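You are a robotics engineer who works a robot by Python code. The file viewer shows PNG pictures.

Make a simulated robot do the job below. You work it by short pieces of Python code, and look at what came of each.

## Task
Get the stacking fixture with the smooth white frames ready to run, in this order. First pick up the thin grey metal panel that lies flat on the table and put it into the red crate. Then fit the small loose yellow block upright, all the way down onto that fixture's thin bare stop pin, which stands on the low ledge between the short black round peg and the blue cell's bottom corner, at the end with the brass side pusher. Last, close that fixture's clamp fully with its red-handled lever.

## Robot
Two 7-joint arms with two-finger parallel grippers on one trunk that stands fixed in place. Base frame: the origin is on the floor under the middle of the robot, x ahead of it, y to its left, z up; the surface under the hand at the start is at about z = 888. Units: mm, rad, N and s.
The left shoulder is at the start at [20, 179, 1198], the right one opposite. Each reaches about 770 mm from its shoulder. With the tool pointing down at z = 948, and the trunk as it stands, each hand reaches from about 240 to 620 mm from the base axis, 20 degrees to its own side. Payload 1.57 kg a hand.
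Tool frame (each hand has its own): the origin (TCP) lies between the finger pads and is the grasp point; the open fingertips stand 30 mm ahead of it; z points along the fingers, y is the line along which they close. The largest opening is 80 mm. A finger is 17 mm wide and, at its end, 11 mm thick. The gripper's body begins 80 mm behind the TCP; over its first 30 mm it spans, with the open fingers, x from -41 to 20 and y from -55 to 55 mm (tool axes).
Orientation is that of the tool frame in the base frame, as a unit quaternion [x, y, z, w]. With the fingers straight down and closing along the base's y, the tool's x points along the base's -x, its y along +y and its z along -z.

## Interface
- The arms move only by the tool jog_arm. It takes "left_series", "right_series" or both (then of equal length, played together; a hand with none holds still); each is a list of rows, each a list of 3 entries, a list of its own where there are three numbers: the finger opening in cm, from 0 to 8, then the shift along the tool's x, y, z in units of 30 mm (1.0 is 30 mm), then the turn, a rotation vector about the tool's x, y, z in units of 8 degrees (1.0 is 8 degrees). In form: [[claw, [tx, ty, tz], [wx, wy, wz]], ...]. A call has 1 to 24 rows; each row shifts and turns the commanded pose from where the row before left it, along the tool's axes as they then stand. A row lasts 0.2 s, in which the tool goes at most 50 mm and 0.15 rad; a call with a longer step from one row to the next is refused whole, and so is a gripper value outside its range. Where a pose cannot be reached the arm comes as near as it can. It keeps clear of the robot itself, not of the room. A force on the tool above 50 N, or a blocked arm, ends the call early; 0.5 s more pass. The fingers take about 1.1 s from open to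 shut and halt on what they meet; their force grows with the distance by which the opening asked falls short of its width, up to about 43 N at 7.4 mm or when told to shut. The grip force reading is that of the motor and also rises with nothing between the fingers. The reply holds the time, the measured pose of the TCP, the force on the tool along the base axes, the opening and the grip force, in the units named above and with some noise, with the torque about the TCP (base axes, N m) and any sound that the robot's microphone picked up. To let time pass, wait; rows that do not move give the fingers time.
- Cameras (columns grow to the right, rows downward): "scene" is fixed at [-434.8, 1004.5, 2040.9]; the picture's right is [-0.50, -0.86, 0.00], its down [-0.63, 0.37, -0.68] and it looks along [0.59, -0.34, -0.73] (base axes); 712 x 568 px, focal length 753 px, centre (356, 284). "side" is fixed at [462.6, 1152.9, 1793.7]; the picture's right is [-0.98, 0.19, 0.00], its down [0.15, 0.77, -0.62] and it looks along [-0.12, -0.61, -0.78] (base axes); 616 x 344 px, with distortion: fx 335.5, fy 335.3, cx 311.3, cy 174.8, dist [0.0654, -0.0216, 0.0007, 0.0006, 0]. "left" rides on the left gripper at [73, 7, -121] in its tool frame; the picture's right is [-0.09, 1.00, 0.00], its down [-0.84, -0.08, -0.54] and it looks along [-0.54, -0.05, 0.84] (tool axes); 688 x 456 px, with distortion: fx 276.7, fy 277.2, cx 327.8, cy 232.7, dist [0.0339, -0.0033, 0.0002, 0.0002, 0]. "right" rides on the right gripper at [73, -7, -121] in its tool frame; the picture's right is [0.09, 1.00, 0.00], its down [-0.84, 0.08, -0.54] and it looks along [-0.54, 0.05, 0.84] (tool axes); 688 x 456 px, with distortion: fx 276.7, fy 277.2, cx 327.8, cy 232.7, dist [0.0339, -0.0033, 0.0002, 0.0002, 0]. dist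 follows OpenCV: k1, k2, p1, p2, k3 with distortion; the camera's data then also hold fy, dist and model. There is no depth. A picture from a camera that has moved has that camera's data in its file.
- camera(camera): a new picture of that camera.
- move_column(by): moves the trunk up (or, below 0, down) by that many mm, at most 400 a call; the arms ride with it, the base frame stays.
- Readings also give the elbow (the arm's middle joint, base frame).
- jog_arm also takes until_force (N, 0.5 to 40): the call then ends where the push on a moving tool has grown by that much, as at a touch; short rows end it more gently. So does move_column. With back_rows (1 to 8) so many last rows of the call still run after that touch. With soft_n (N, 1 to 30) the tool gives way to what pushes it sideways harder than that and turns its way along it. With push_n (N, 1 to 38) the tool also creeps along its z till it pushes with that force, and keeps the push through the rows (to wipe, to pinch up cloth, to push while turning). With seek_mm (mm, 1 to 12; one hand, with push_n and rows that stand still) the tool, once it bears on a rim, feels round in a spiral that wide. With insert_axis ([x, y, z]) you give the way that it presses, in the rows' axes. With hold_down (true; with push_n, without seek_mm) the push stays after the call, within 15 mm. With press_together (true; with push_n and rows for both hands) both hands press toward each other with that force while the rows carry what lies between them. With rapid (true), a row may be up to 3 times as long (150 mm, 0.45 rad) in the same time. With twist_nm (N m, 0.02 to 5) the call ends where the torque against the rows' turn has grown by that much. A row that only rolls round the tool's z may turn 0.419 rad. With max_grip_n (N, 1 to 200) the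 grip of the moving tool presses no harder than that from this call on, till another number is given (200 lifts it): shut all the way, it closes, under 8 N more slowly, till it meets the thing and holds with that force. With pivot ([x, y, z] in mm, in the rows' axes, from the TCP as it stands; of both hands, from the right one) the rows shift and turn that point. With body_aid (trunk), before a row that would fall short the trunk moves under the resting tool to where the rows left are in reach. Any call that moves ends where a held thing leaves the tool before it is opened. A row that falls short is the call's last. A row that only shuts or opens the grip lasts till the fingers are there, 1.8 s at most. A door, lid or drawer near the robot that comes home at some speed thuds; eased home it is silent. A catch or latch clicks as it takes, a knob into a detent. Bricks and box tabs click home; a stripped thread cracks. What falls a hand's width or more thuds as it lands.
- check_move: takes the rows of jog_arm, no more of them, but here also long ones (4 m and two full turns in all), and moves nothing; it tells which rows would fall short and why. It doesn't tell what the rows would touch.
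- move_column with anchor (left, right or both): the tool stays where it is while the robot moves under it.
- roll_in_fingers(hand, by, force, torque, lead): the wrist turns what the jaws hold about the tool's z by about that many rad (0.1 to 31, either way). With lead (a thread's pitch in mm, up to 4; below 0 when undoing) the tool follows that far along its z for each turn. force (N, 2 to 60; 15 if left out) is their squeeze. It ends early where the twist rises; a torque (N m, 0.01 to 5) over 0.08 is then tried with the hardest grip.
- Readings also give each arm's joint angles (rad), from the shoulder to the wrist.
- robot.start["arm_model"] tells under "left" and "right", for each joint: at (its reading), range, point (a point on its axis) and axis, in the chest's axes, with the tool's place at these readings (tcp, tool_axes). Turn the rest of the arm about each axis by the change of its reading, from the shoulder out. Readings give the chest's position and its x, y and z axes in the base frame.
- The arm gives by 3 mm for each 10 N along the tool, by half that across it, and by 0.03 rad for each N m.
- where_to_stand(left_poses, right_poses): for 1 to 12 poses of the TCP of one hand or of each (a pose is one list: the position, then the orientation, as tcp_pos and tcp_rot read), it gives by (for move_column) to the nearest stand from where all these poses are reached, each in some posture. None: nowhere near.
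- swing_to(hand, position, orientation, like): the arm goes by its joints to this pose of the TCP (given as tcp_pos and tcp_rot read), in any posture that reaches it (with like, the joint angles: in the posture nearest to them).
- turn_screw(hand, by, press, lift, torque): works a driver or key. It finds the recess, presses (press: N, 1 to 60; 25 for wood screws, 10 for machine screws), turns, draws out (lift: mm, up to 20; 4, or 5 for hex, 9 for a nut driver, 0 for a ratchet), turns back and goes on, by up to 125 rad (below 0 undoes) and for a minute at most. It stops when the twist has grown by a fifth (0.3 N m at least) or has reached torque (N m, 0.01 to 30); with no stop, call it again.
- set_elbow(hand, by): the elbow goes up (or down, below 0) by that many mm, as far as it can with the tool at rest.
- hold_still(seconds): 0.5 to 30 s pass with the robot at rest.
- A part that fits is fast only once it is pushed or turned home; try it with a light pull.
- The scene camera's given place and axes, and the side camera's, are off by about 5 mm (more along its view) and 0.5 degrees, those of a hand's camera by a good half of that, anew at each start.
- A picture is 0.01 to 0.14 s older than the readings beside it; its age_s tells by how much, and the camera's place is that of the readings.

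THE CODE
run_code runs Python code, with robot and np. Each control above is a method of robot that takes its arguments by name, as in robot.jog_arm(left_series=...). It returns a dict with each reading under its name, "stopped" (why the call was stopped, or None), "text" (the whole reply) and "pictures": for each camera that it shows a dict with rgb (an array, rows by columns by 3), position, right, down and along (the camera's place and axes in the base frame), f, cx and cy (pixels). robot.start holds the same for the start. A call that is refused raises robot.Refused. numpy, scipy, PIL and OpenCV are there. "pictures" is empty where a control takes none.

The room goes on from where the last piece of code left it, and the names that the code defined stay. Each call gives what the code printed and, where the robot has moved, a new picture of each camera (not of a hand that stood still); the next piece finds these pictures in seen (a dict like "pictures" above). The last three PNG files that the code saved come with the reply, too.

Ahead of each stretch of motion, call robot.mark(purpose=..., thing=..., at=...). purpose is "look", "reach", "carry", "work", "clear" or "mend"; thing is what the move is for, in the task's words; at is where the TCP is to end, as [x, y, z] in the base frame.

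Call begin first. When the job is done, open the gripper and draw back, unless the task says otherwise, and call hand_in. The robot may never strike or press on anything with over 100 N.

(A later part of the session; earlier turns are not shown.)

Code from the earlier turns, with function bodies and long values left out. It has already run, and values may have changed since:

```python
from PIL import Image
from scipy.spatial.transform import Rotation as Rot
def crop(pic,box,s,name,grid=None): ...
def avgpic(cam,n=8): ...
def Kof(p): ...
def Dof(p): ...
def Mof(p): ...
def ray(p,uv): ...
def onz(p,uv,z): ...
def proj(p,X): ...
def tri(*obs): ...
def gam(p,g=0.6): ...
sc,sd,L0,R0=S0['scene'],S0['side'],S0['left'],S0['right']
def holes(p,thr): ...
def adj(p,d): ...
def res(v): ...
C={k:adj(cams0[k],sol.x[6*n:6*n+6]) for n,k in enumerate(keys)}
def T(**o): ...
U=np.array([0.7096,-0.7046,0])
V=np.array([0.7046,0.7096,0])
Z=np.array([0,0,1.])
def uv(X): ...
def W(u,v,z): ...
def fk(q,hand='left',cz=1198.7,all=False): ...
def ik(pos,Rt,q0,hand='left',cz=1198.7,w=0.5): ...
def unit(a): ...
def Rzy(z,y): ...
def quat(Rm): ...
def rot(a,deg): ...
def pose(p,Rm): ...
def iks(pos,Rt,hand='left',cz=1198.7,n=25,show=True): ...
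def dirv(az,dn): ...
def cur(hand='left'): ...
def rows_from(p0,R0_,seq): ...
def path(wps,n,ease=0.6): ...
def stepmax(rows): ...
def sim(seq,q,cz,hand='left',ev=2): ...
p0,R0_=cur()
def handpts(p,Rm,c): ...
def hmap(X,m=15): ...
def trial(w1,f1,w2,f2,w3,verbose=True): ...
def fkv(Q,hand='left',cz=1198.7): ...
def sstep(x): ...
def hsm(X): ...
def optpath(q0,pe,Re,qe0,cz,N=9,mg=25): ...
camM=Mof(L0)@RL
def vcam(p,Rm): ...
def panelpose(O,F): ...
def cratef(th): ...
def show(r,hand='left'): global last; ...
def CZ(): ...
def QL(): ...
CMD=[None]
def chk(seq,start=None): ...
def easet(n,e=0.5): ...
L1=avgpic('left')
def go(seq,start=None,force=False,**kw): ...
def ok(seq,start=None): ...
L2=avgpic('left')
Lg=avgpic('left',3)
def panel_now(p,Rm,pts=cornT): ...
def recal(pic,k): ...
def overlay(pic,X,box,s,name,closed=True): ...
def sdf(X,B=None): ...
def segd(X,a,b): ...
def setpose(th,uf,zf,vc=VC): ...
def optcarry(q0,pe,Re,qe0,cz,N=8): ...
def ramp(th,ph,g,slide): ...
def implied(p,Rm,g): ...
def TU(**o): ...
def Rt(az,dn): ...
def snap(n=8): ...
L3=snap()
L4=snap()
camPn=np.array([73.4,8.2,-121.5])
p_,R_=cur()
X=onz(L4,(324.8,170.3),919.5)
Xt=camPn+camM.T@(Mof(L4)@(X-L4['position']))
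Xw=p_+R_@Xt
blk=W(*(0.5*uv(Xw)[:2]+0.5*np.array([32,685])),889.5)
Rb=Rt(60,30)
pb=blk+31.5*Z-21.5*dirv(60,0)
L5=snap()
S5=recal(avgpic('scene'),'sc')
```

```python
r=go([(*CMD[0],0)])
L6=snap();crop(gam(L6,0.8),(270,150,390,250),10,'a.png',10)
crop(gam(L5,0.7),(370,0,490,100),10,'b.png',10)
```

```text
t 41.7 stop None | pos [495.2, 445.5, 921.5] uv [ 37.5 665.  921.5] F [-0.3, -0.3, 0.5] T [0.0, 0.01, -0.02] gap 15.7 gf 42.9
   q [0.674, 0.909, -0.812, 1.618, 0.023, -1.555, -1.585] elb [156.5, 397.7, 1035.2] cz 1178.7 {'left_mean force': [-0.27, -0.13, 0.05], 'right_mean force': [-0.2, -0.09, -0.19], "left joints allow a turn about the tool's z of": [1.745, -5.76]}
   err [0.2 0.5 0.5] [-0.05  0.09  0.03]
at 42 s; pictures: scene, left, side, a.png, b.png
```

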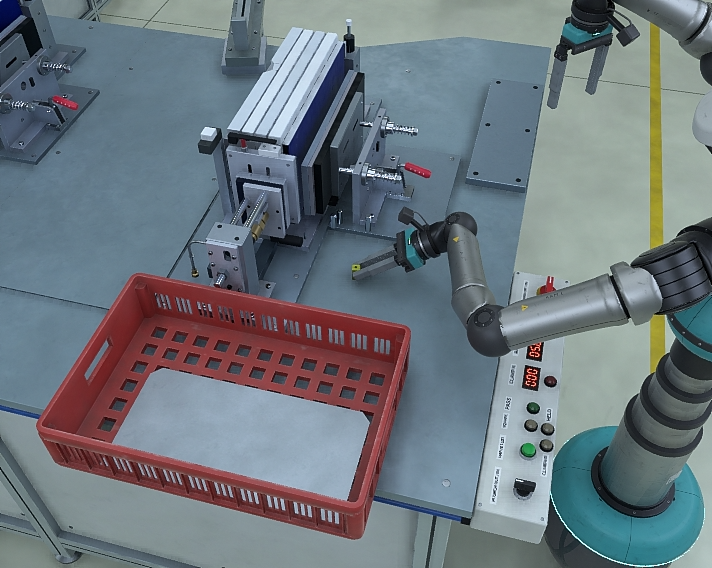

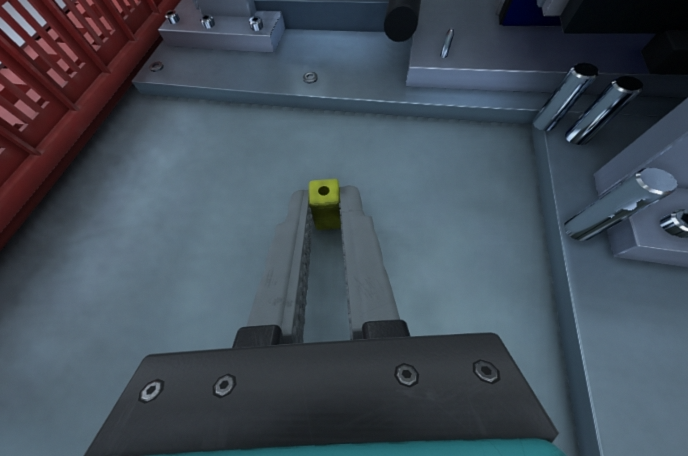

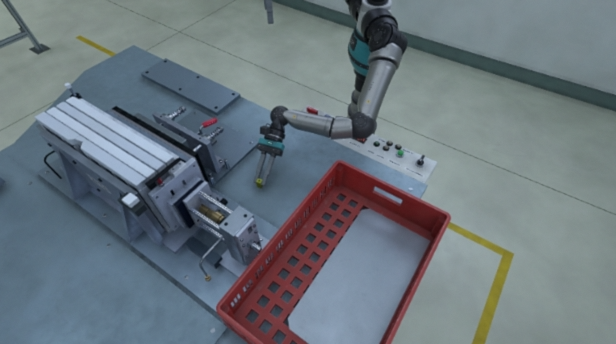

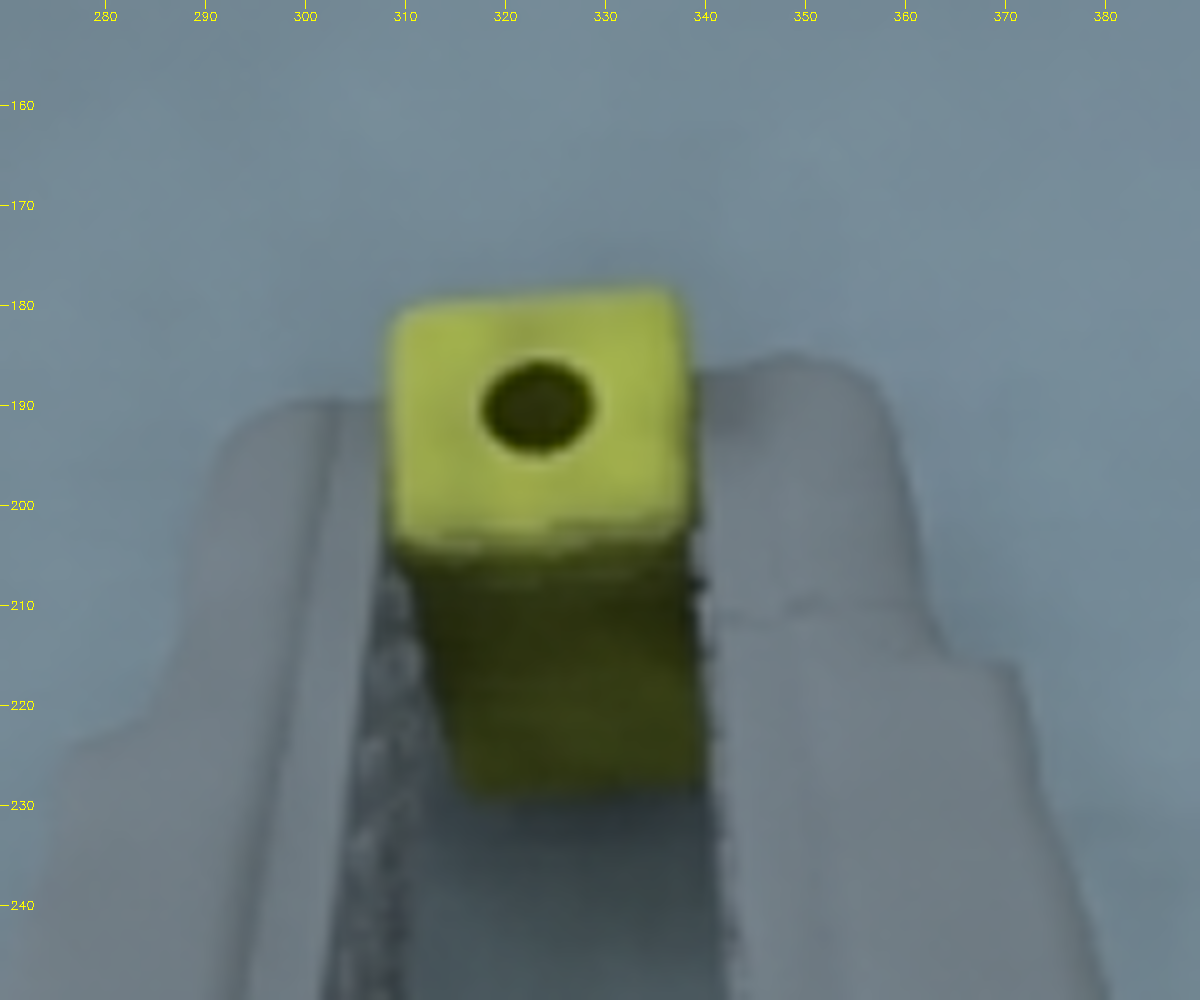

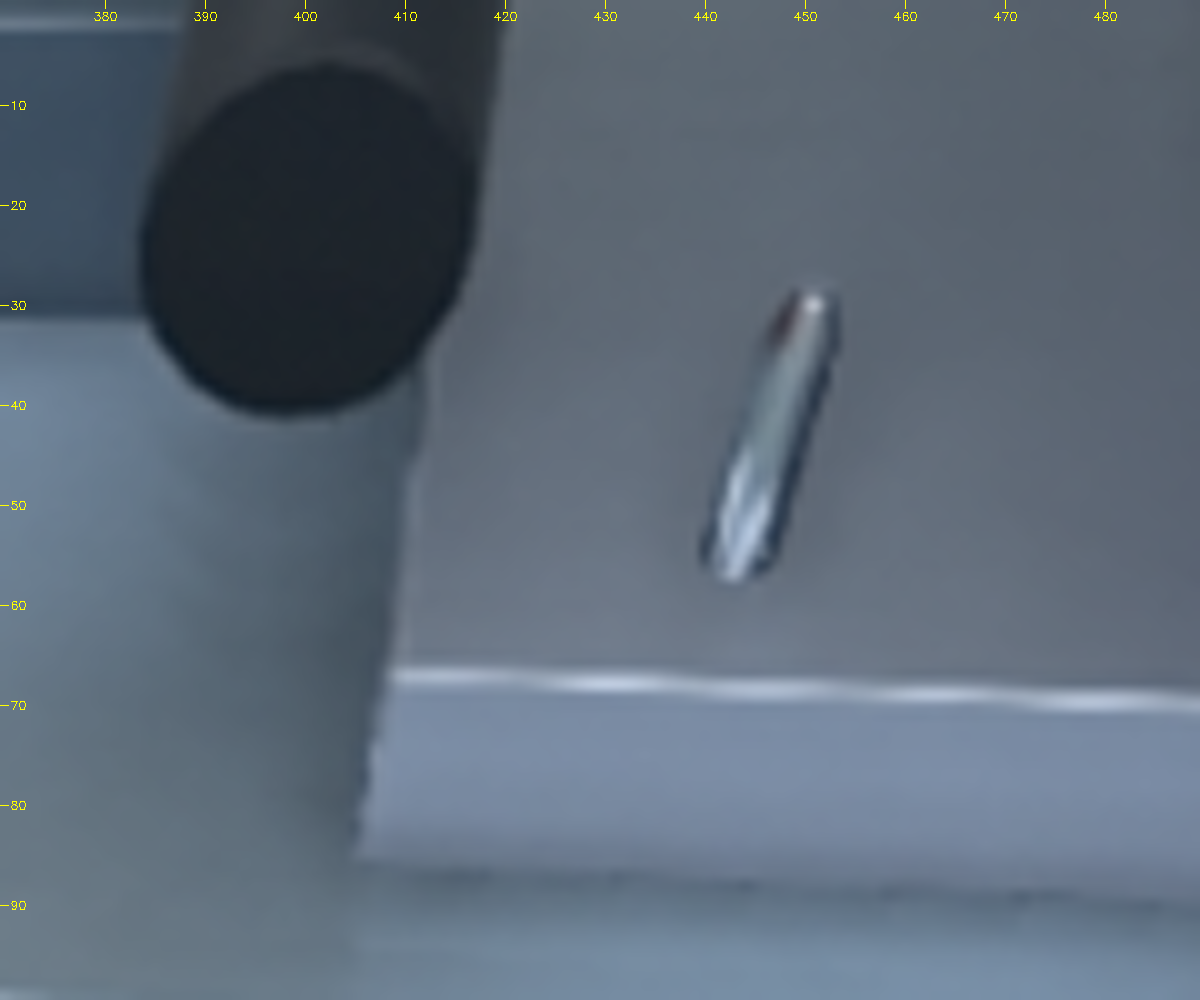

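```python
pK,RK=cur();blk=W(32.1,685.0,889.5)
bT=RK.T@(blk-pK);bZ=RK.T@Z;print(bT,bZ)
Rp=rot(Z,-14.8)@RK
def at_block(X,Rm): return X-Rm@bT
pin=W(91.3,814.5,914.5)
CMD[0]=None
Rm1=rot(Z,-4)@RK;Rm2=rot(Z,-13.5)@RK
seq=path([(pK,RK,0),(at_block(W(42,700,925),Rm1),Rm1,0),(at_block(W(85,780,951),Rm2),Rm2,0),(at_block(W(91.3,813.3,952),Rp),Rp,0)],14,0.9)
robot.mark(purpose='carry',thing='small loose yellow block',at=at_block(pin,Rp).tolist())
r=go(seq)
L7=snap();crop(gam(L7,0.7),(260,160,400,290),9,'a.png',10)
S7=recal(avgpic('scene'),'sc');crop(gam(S7,0.8),(270,185,350,255),14,'b.png',10)
print(uv(cur()[0]+cur()[1]@bT))
```

```text
[-17.328  -0.082  33.924] [ 0.865 -0.001 -0.501]
t 44.8 stop None | pos [624.3, 497.8, 985.0] uv [ 92.3 793.1 985. ] F [0.3, 0.1, -0.3] T [-0.03, -0.01, 0.03] gap 15.7 gf 42.9
   q [1.04, 0.754, -0.812, 0.991, 0.18, -1.019, -2.065] elb [223.6, 363.3, 1077.3] cz 1178.7 {"left joints allow a turn about the tool's z of": [1.222, -6.283]}
   err [ 0.9 -0.2  1. ] [-0.14  0.16 -0.46]
[ 92.289 813.67  952.924]
at 45 s; pictures: scene, left, side, a.png, b.png
```

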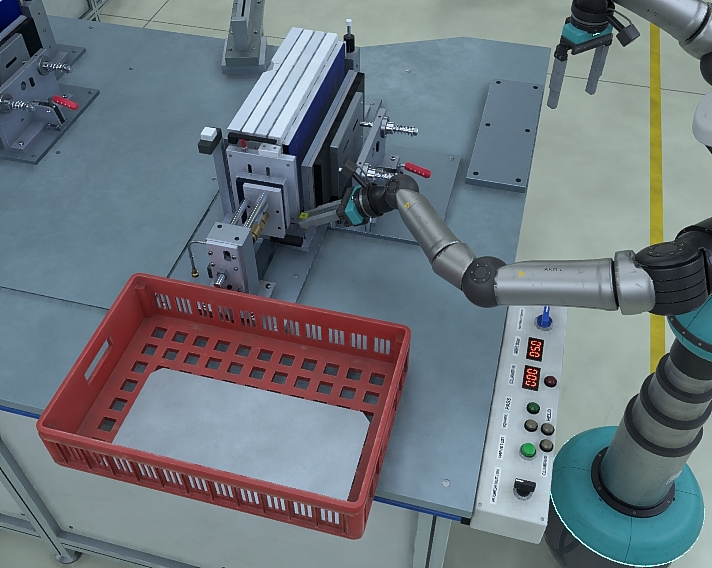

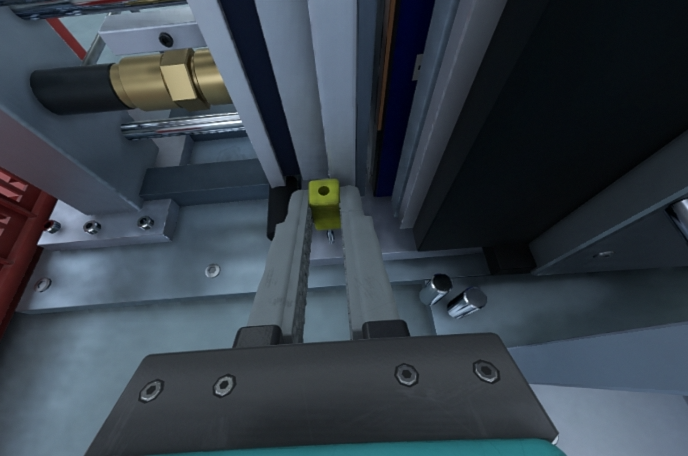

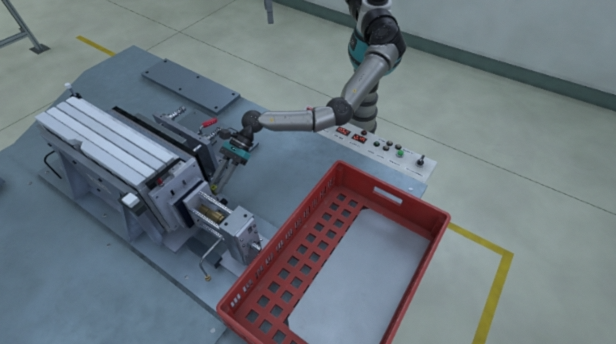

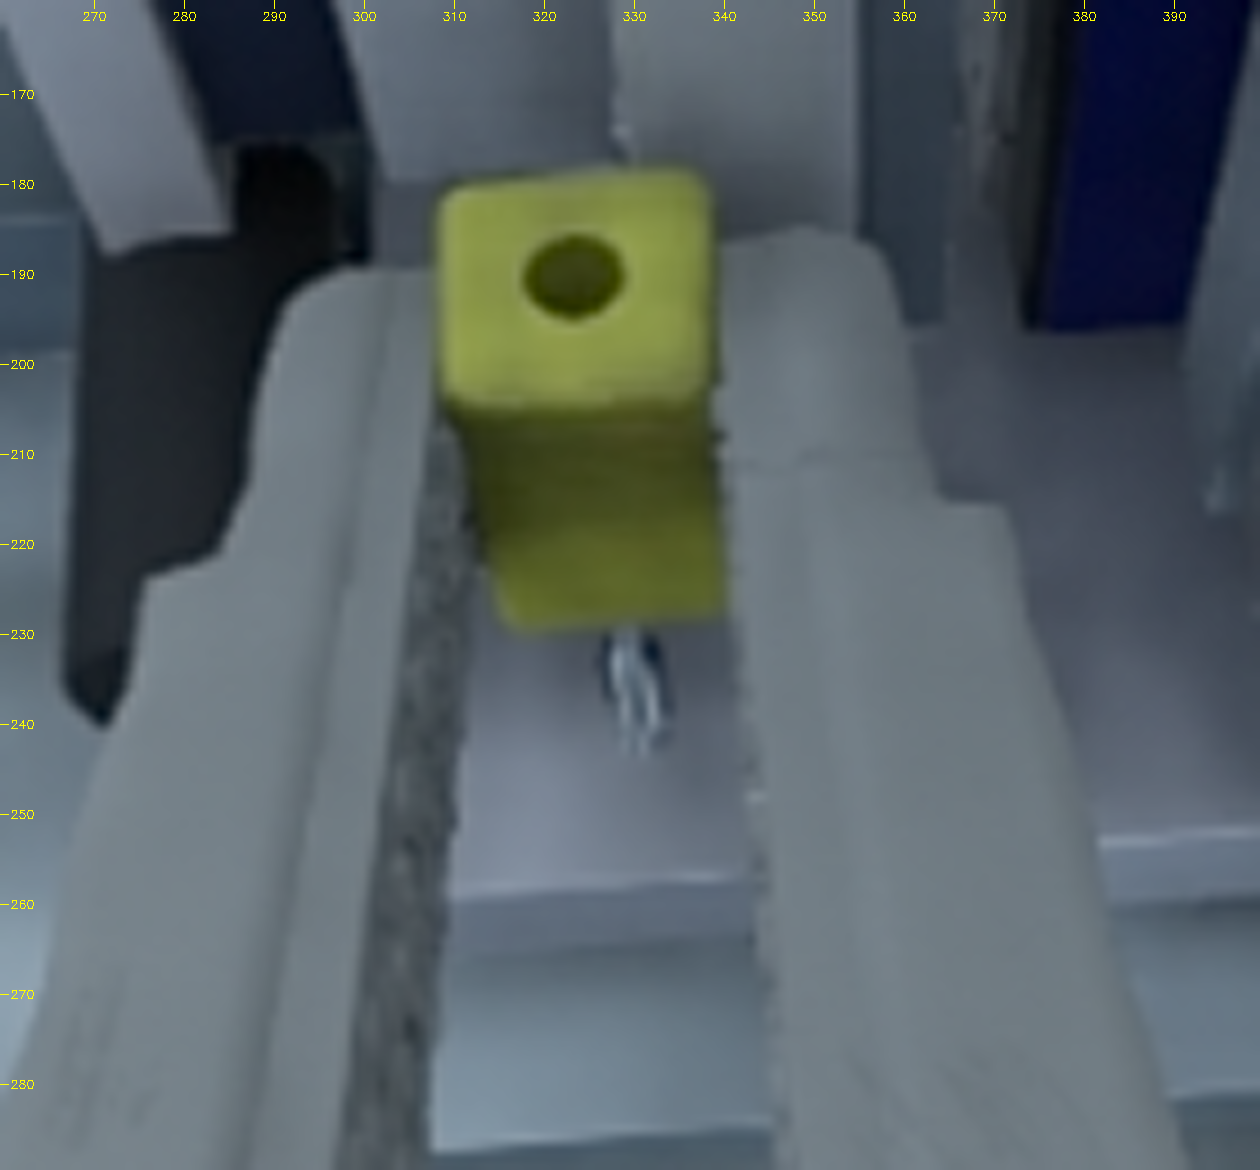

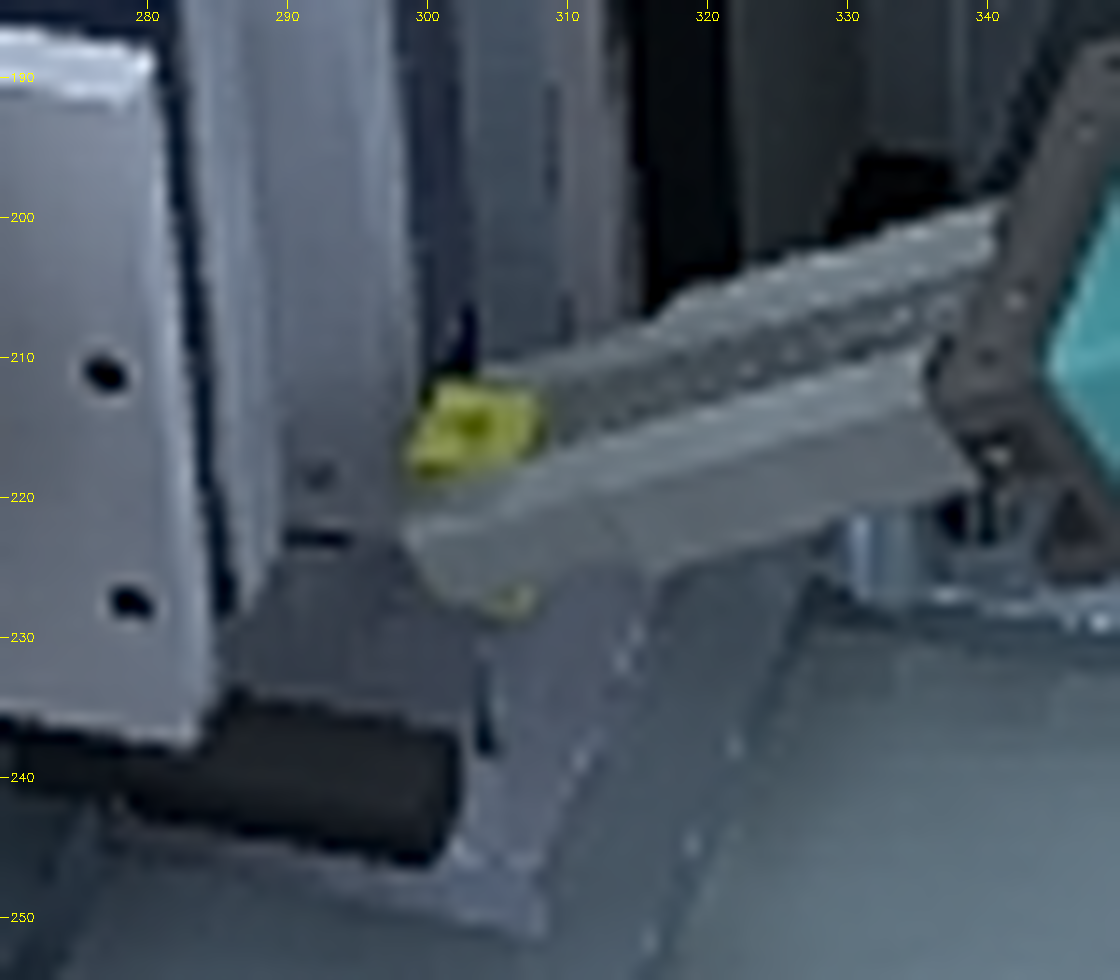

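```python
def darkc(pic,c,r,ch=0):
    f=pic['fl'][...,ch];yy,xx=np.mgrid[:f.shape[0],:f.shape[1]];m=(xx-c[0])**2+(yy-c[1])**2<r*r
    w=np.clip(np.percentile(f[m],80)*0.93-f,0,None)*m;return np.array([(w*xx).sum(),(w*yy).sum()])/w.sum()
h6=darkc(L6,(323.3,190.3),8);h7=darkc(L7,(323.3,190.3),8);print(h6,h7)
for L in (L5,L6,L7):
    p_,R_=L['tcp'];print(R_.T@(L['position']-p_),np.degrees(Rot.from_matrix((Mof(L)@R_).T@camM).as_rotvec()))
camMa=Rot.from_matrix([Mof(L)@L['tcp'][1] for L in (L0,L1,L2,L3,L4,L5,L7)]).mean().as_matrix()
camPa=np.mean([L['tcp'][1].T@(L['position']-L['tcp'][0]) for L in (L0,L1,L2,L3,L4,L5,L7)],0);print(camPa)
def vcam(p,Rm,pic=L0):
    q=dict(pic);q['position']=p+Rm@camPa;q['right'],q['down'],q['along']=camMa@Rm.T;return q
for c6,c7 in ((L6,L7),(vcam(*L6['tcp']),vcam(*L7['tcp']))):
    hh=c6['position'][2]-919.5
    a=onz(c7,h7,c7['position'][2]-hh);b=onz(c7,(330.4,240.7),914.5);print(hh,uv(a),uv(b),uv(b-a))
    print('  pin from L6',uv(onz(c6,(443.5,54.5),914.5)),'hole',uv(onz(c6,h6,919.5)),'ledge edge',uv(onz(c7,(330,257.7),914.5)),uv(onz(c6,(440,68),914.5)))
hs=darkc(S7,(303.3,214.9),2.3);hs0=darkc(sc,(355.4,266.6),2.3);print(hs,hs0)
def onu(p,q,u): o,d=ray(p,q);return o+d*(u-o@U)/(d@U)
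print(uv(onu(S7,hs,91.5)),uv(onu(S7,hs0,32.1)),uv(onu(S7,(304.15,237.5),91.5)),uv(onu(S7,(303.9,233),91.5)))
print(S7['fl'][230:241,300:309].mean(2).round())
```

```text
[323.253 190.305] [323.225 190.176]
[  73.903    5.988 -121.201] [0.056 0.114 0.1  ]
[  73.928    6.074 -121.158] [0.064 0.109 0.104]
[  73.53     7.765 -121.55 ] [0.298 0.229 0.067]
[  73.644    6.531 -121.72 ]
126.70000000000005 [ 91.288 817.033 983.1  ] [ 90.284 818.209 914.5  ] [ -1.004   1.176 -68.6  ]
  pin from L6 [ 89.642 822.91  914.5  ] hole [ 29.083 687.875 919.5  ] ledge edge [ 89.193 804.032 914.5  ] [ 87.895 807.339 914.5  ]
126.73472748955987 [ 90.491 816.554 983.25 ] [ 89.57  817.692 914.5  ] [ -0.92    1.138 -68.75 ]
  pin from L6 [ 89.999 822.401 914.5  ] hole [ 29.576 687.341 919.5  ] ledge edge [ 88.437 803.533 914.5  ] [ 88.268 806.835 914.5  ]
[303.28  215.142] [355.482 266.717]
[ 91.5   813.409 980.739] [ 32.1   684.864 918.295] [ 91.5   815.044 915.58 ] [ 91.5   814.877 928.972]
[[50. 48. 50. 48. 55. 53. 59. 61. 65.]
 [51. 50. 51. 49. 66. 63. 61. 64. 67.]
 [50. 50. 51. 49. 47. 61. 62. 64. 67.]
 [50. 51. 51. 49. 41. 67. 65. 66. 70.]
 [50. 50. 51. 48. 39. 70. 64. 66. 71.]
 [52. 51. 51. 54. 32. 81. 70. 68. 68.]
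 [51. 59. 57. 66. 23. 66. 68. 71. 72.]
 [20. 16. 31. 64. 10. 53. 69. 66. 71.]
 [20. 18. 12. 68. 13. 37. 66. 71. 70.]
 [24. 18. 13. 74. 77. 65. 72. 71. 72.]
 [26. 18. 13. 71. 85. 83. 72. 73. 74.]]
at 45 s; pictures: none, as the robot has not moved
```

```python
p_,R_=CMD[0]
p1=p_-1.0*U+1.2*V-16*Z
seq=[(p_-0.6*U+0.7*V-5*Z,R_,0),(p_-1.0*U+1.2*V-11*Z,R_,0),(p1,R_,0)]+[(p1-d*Z,R_,0) for d in np.arange(2,25,2.0)]
robot.mark(purpose='work',thing='yellow block onto the stop pin',at=at_block(pin,Rp).tolist())
r=go(seq,until_force=4)
print(uv(cur()[0]+cur()[1]@bT))
L8=snap();crop(gam(L8,0.7),(260,160,400,290),9,'a.png',10)
S8=recal(avgpic('scene'),'sc');crop(gam(S8,0.8),(270,195,350,265),14,'b.png',10)
```

```text
t 48.5 stop stopped in row 15 (left hand): the force on the tool changed by as much as was asked; the commanded pose now lies on the row's line, as far along as the tool got | pos [624.0, 499.1, 946.6] uv [ 91.1 793.8 946.6] F [-0.5, 0.9, 1.2] T [0.02, -0.04, -0.03] gap 15.7 gf 43.1
   q [0.997, 0.719, -0.826, 0.911, 0.126, -0.934, -2.0] elb [225.8, 357.0, 1066.9] cz 1178.6 {"left joints allow a turn about the tool's z of": [1.222, -6.283], 'stopped in row 15 (left hand)': "the force on the tool changed by as much as was asked; the commanded pose now lies on the row's line, as far along as the tool got"}
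   err [ 0.5 -0.5  2.6] [ 0.07 -0.09 -0.37]
[ 91.147 814.564 914.642]
at 48 s; pictures: scene, left, side, a.png, b.png
```

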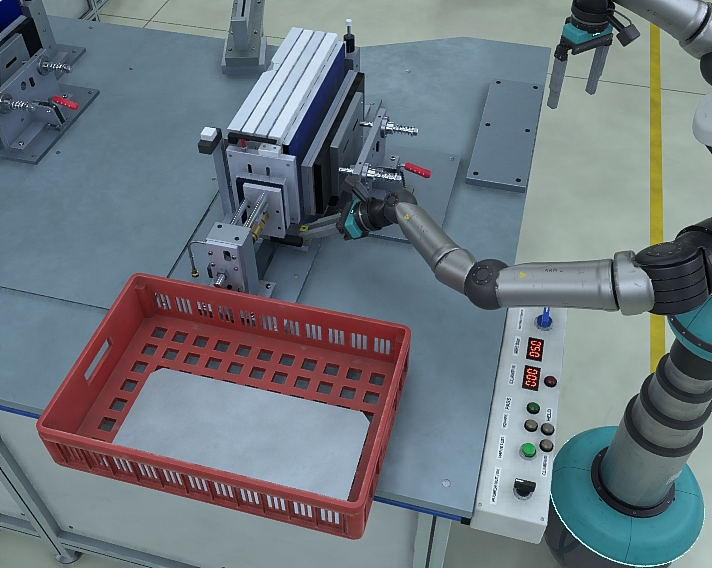

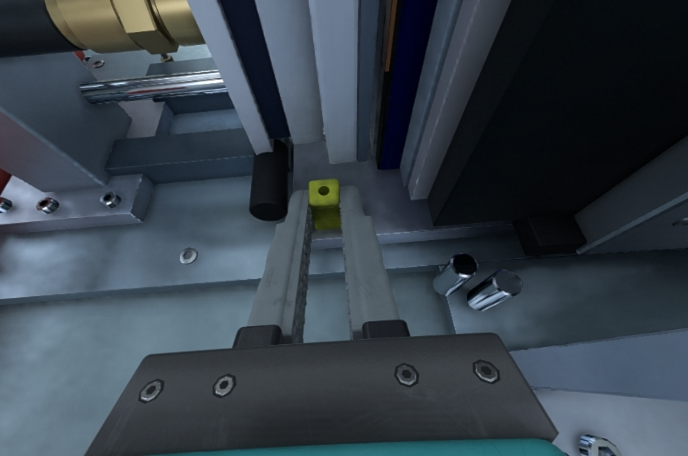

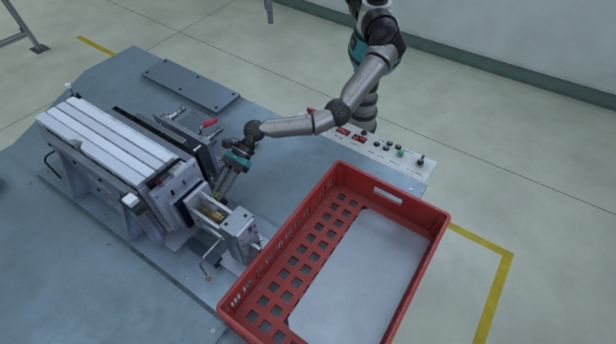

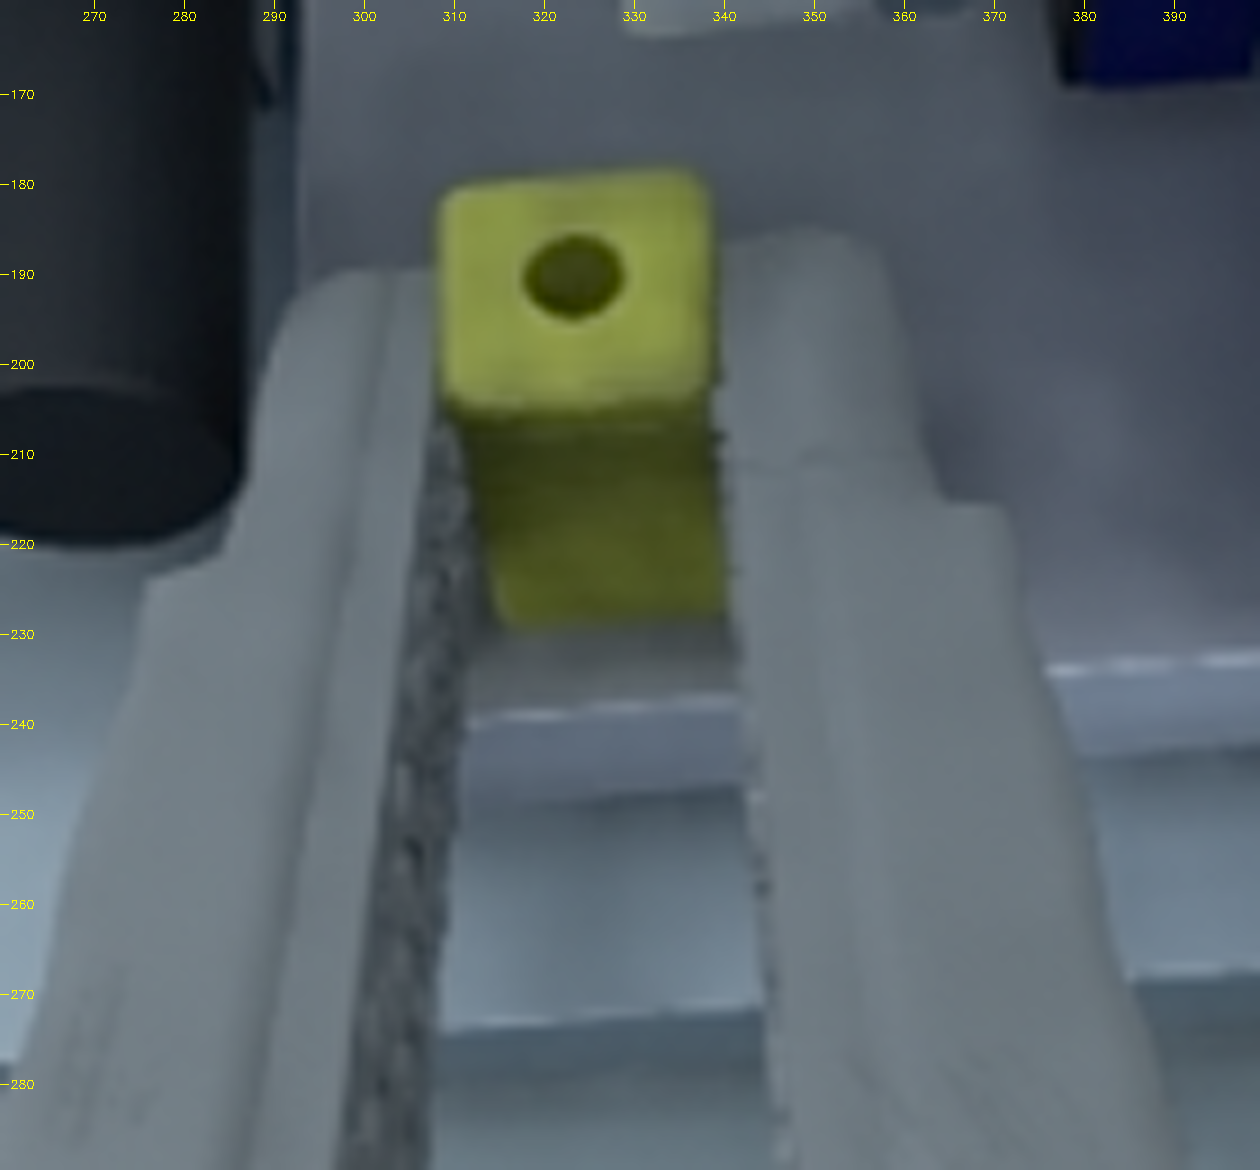

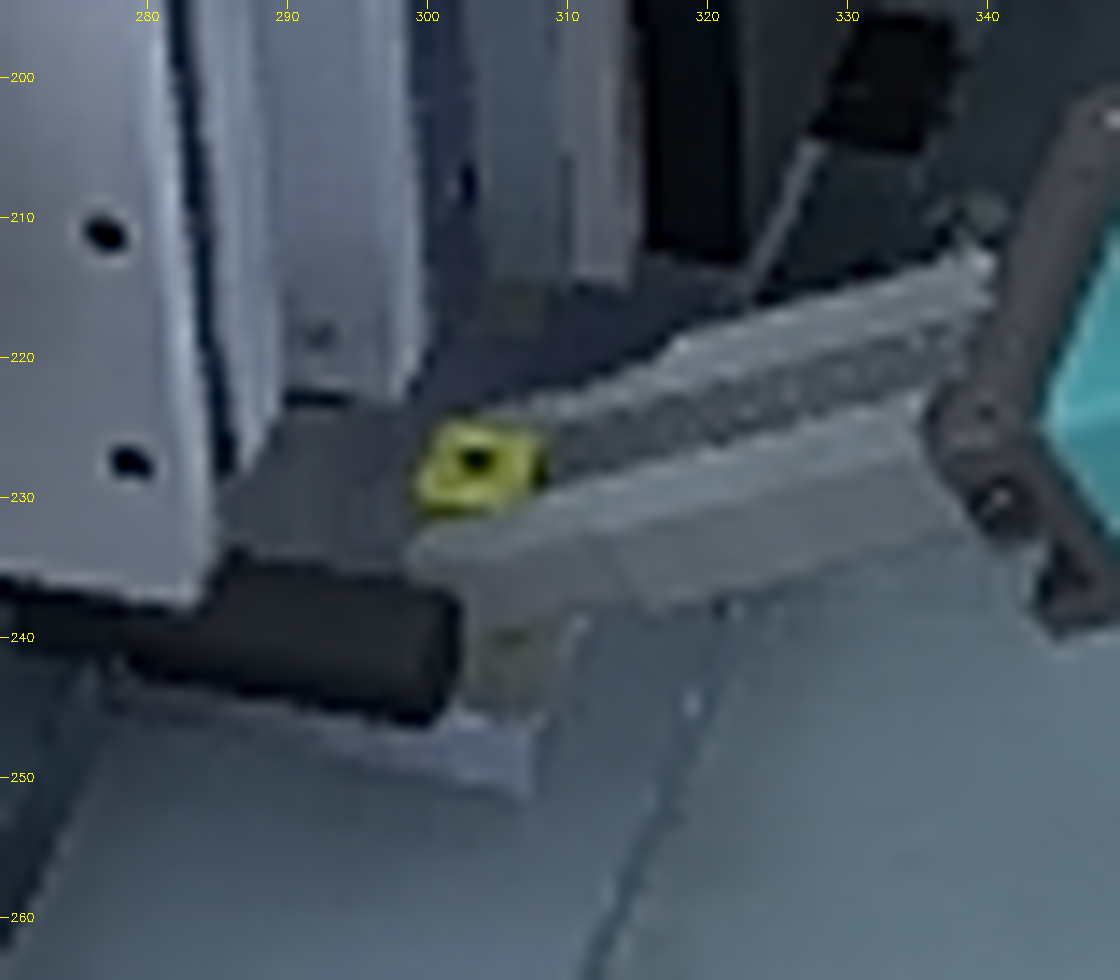

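```python
p_,R_=cur()
r=go([(p_-d*Z,R_,0) for d in (0.8,1.6,2.2,2.2,2.2)],until_force=14)
print(uv(cur()[0]+cur()[1]@bT))
L9=snap();crop(gam(L9,0.7),(260,160,400,290),9,'a.png',10)
print(darkc(L9,(323.3,190.3),8))
for L in (L8,L9):print(L['fl'][224:244,322:332].mean((1,2)).round())
```

```text
t 49.6 stop None | pos [624.1, 499.1, 946.5] uv [ 91.2 793.9 946.5] F [-2.6, -0.6, 5.5] T [0.02, 0.01, 0.04] gap 15.7 gf 43.2
   q [0.997, 0.716, -0.826, 0.906, 0.122, -0.929, -1.998] elb [226.0, 354.6, 1067.7] cz 1178.7 {'left_mean force': [-2.13, -0.91, 5.02], 'right_mean force': [0.43, 0.0, -0.43], "left joints allow a turn about the tool's z of": [1.222, -6.283]}
   err [0.1 0.  2.1] [ 0.23 -0.18  0.19]
[ 91.131 814.796 914.647]
[323.275 190.165]
[38. 38. 36. 35. 37. 40. 43. 47. 48. 51. 56. 61. 65. 71. 87. 84. 76. 75. 75. 74.]
[38. 37. 35. 34. 36. 40. 43. 46. 48. 50. 55. 59. 63. 66. 79. 90. 77. 75. 75. 75.]
at 50 s; pictures: scene, side, a.png
```

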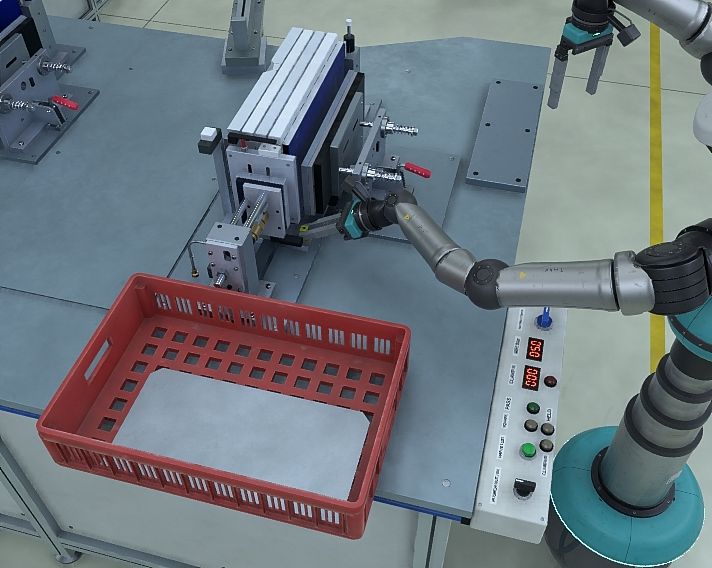

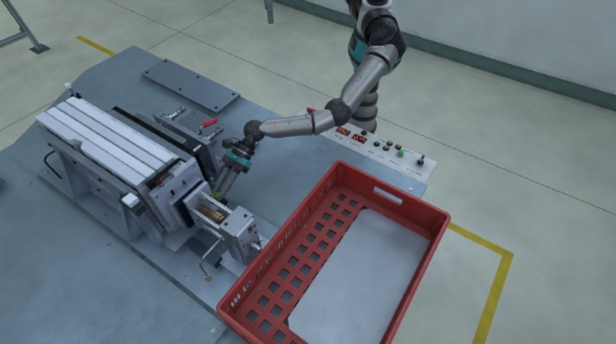

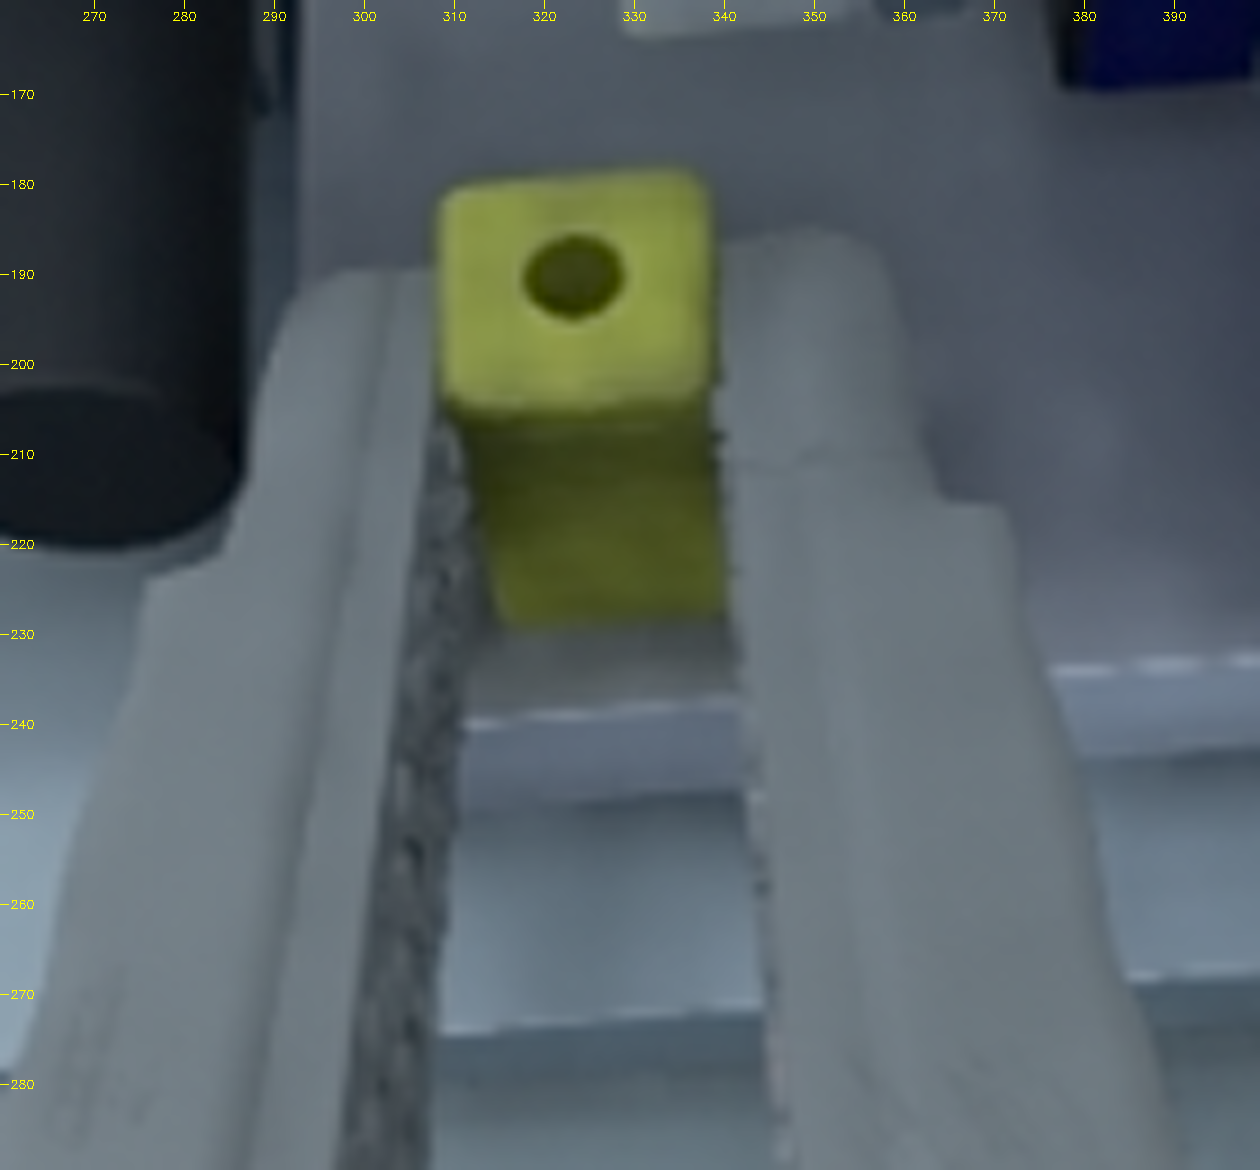

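```python
print('root',TU(sc=(405,165),L2=(380.5,119),R=(395.5,264),L=(268.5,314.5),sd=(202,124.5)))
print('tip',TU(sc=(429.5,173.7),L2=(372.5,138.5),R=(379,241.5),L=(248.5,297.5),sd=(216,119.5)))
print('bend',TU(sc=(398,165),L2=(379,114.5)))
print('pivot',TU(L3=(661,308.5),L=(281,303),L2=(368,109.7)))
print('spring end',TU(L3=(621,293),L=(288.5,303),sc=(400,178)),TU(sc=(416.5,131),R=(362,294)))
print('wall',TU(L3=(561.5,147),L=(331,320),sc=(358.5,174)))
R9=avgpic('right')
crop(gam(R9,0.7),(350,215,450,340),9,'a.png',10)
crop(gam(L0,0.7),(235,265,345,350),11,'b.png',10)
Image.fromarray(np.ascontiguousarray(np.rot90(crop(gam(Lg,0.7),(335,60,445,190),9,'c.png')))).save('c.png')
```

```text
root (array([304.6, 643.5, 983.9]), [(-0.8, -0.1), (1.3, 3.1), (0.4, -0.1), (0.9, -0.2), (0.5, 1.2)])
tip (array([303.9, 585.9, 968. ]), [(-0.6, 1.2), (1.3, 1.5), (0.2, 0.0), (0.1, -0.5), (-0.4, 0.3)])
bend (array([302. , 660. , 978.4]), [(-1.4, 1.5), (0.9, 1.6)])
pivot (array([290.4, 662.1, 949.5]), [(-2.5, -0.8), (1.2, -0.3), (0.4, 1.7)])
spring end (array([ 208.8,  633.8, 1025. ]), [(0.7, -0.1), (0.1, -0.3), (-0.0, -0.2)]) (array([ 389.5,  635.4, 1019.5]), [(-0.2, -0.5), (-0.0, -0.7)])
wall (array([ 178.5,  716.3, 1042.5]), [(0.3, 0.7), (0.4, -0.0), (0.1, -0.2)])
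at 50 s; pictures: a.png, b.png, c.png
```

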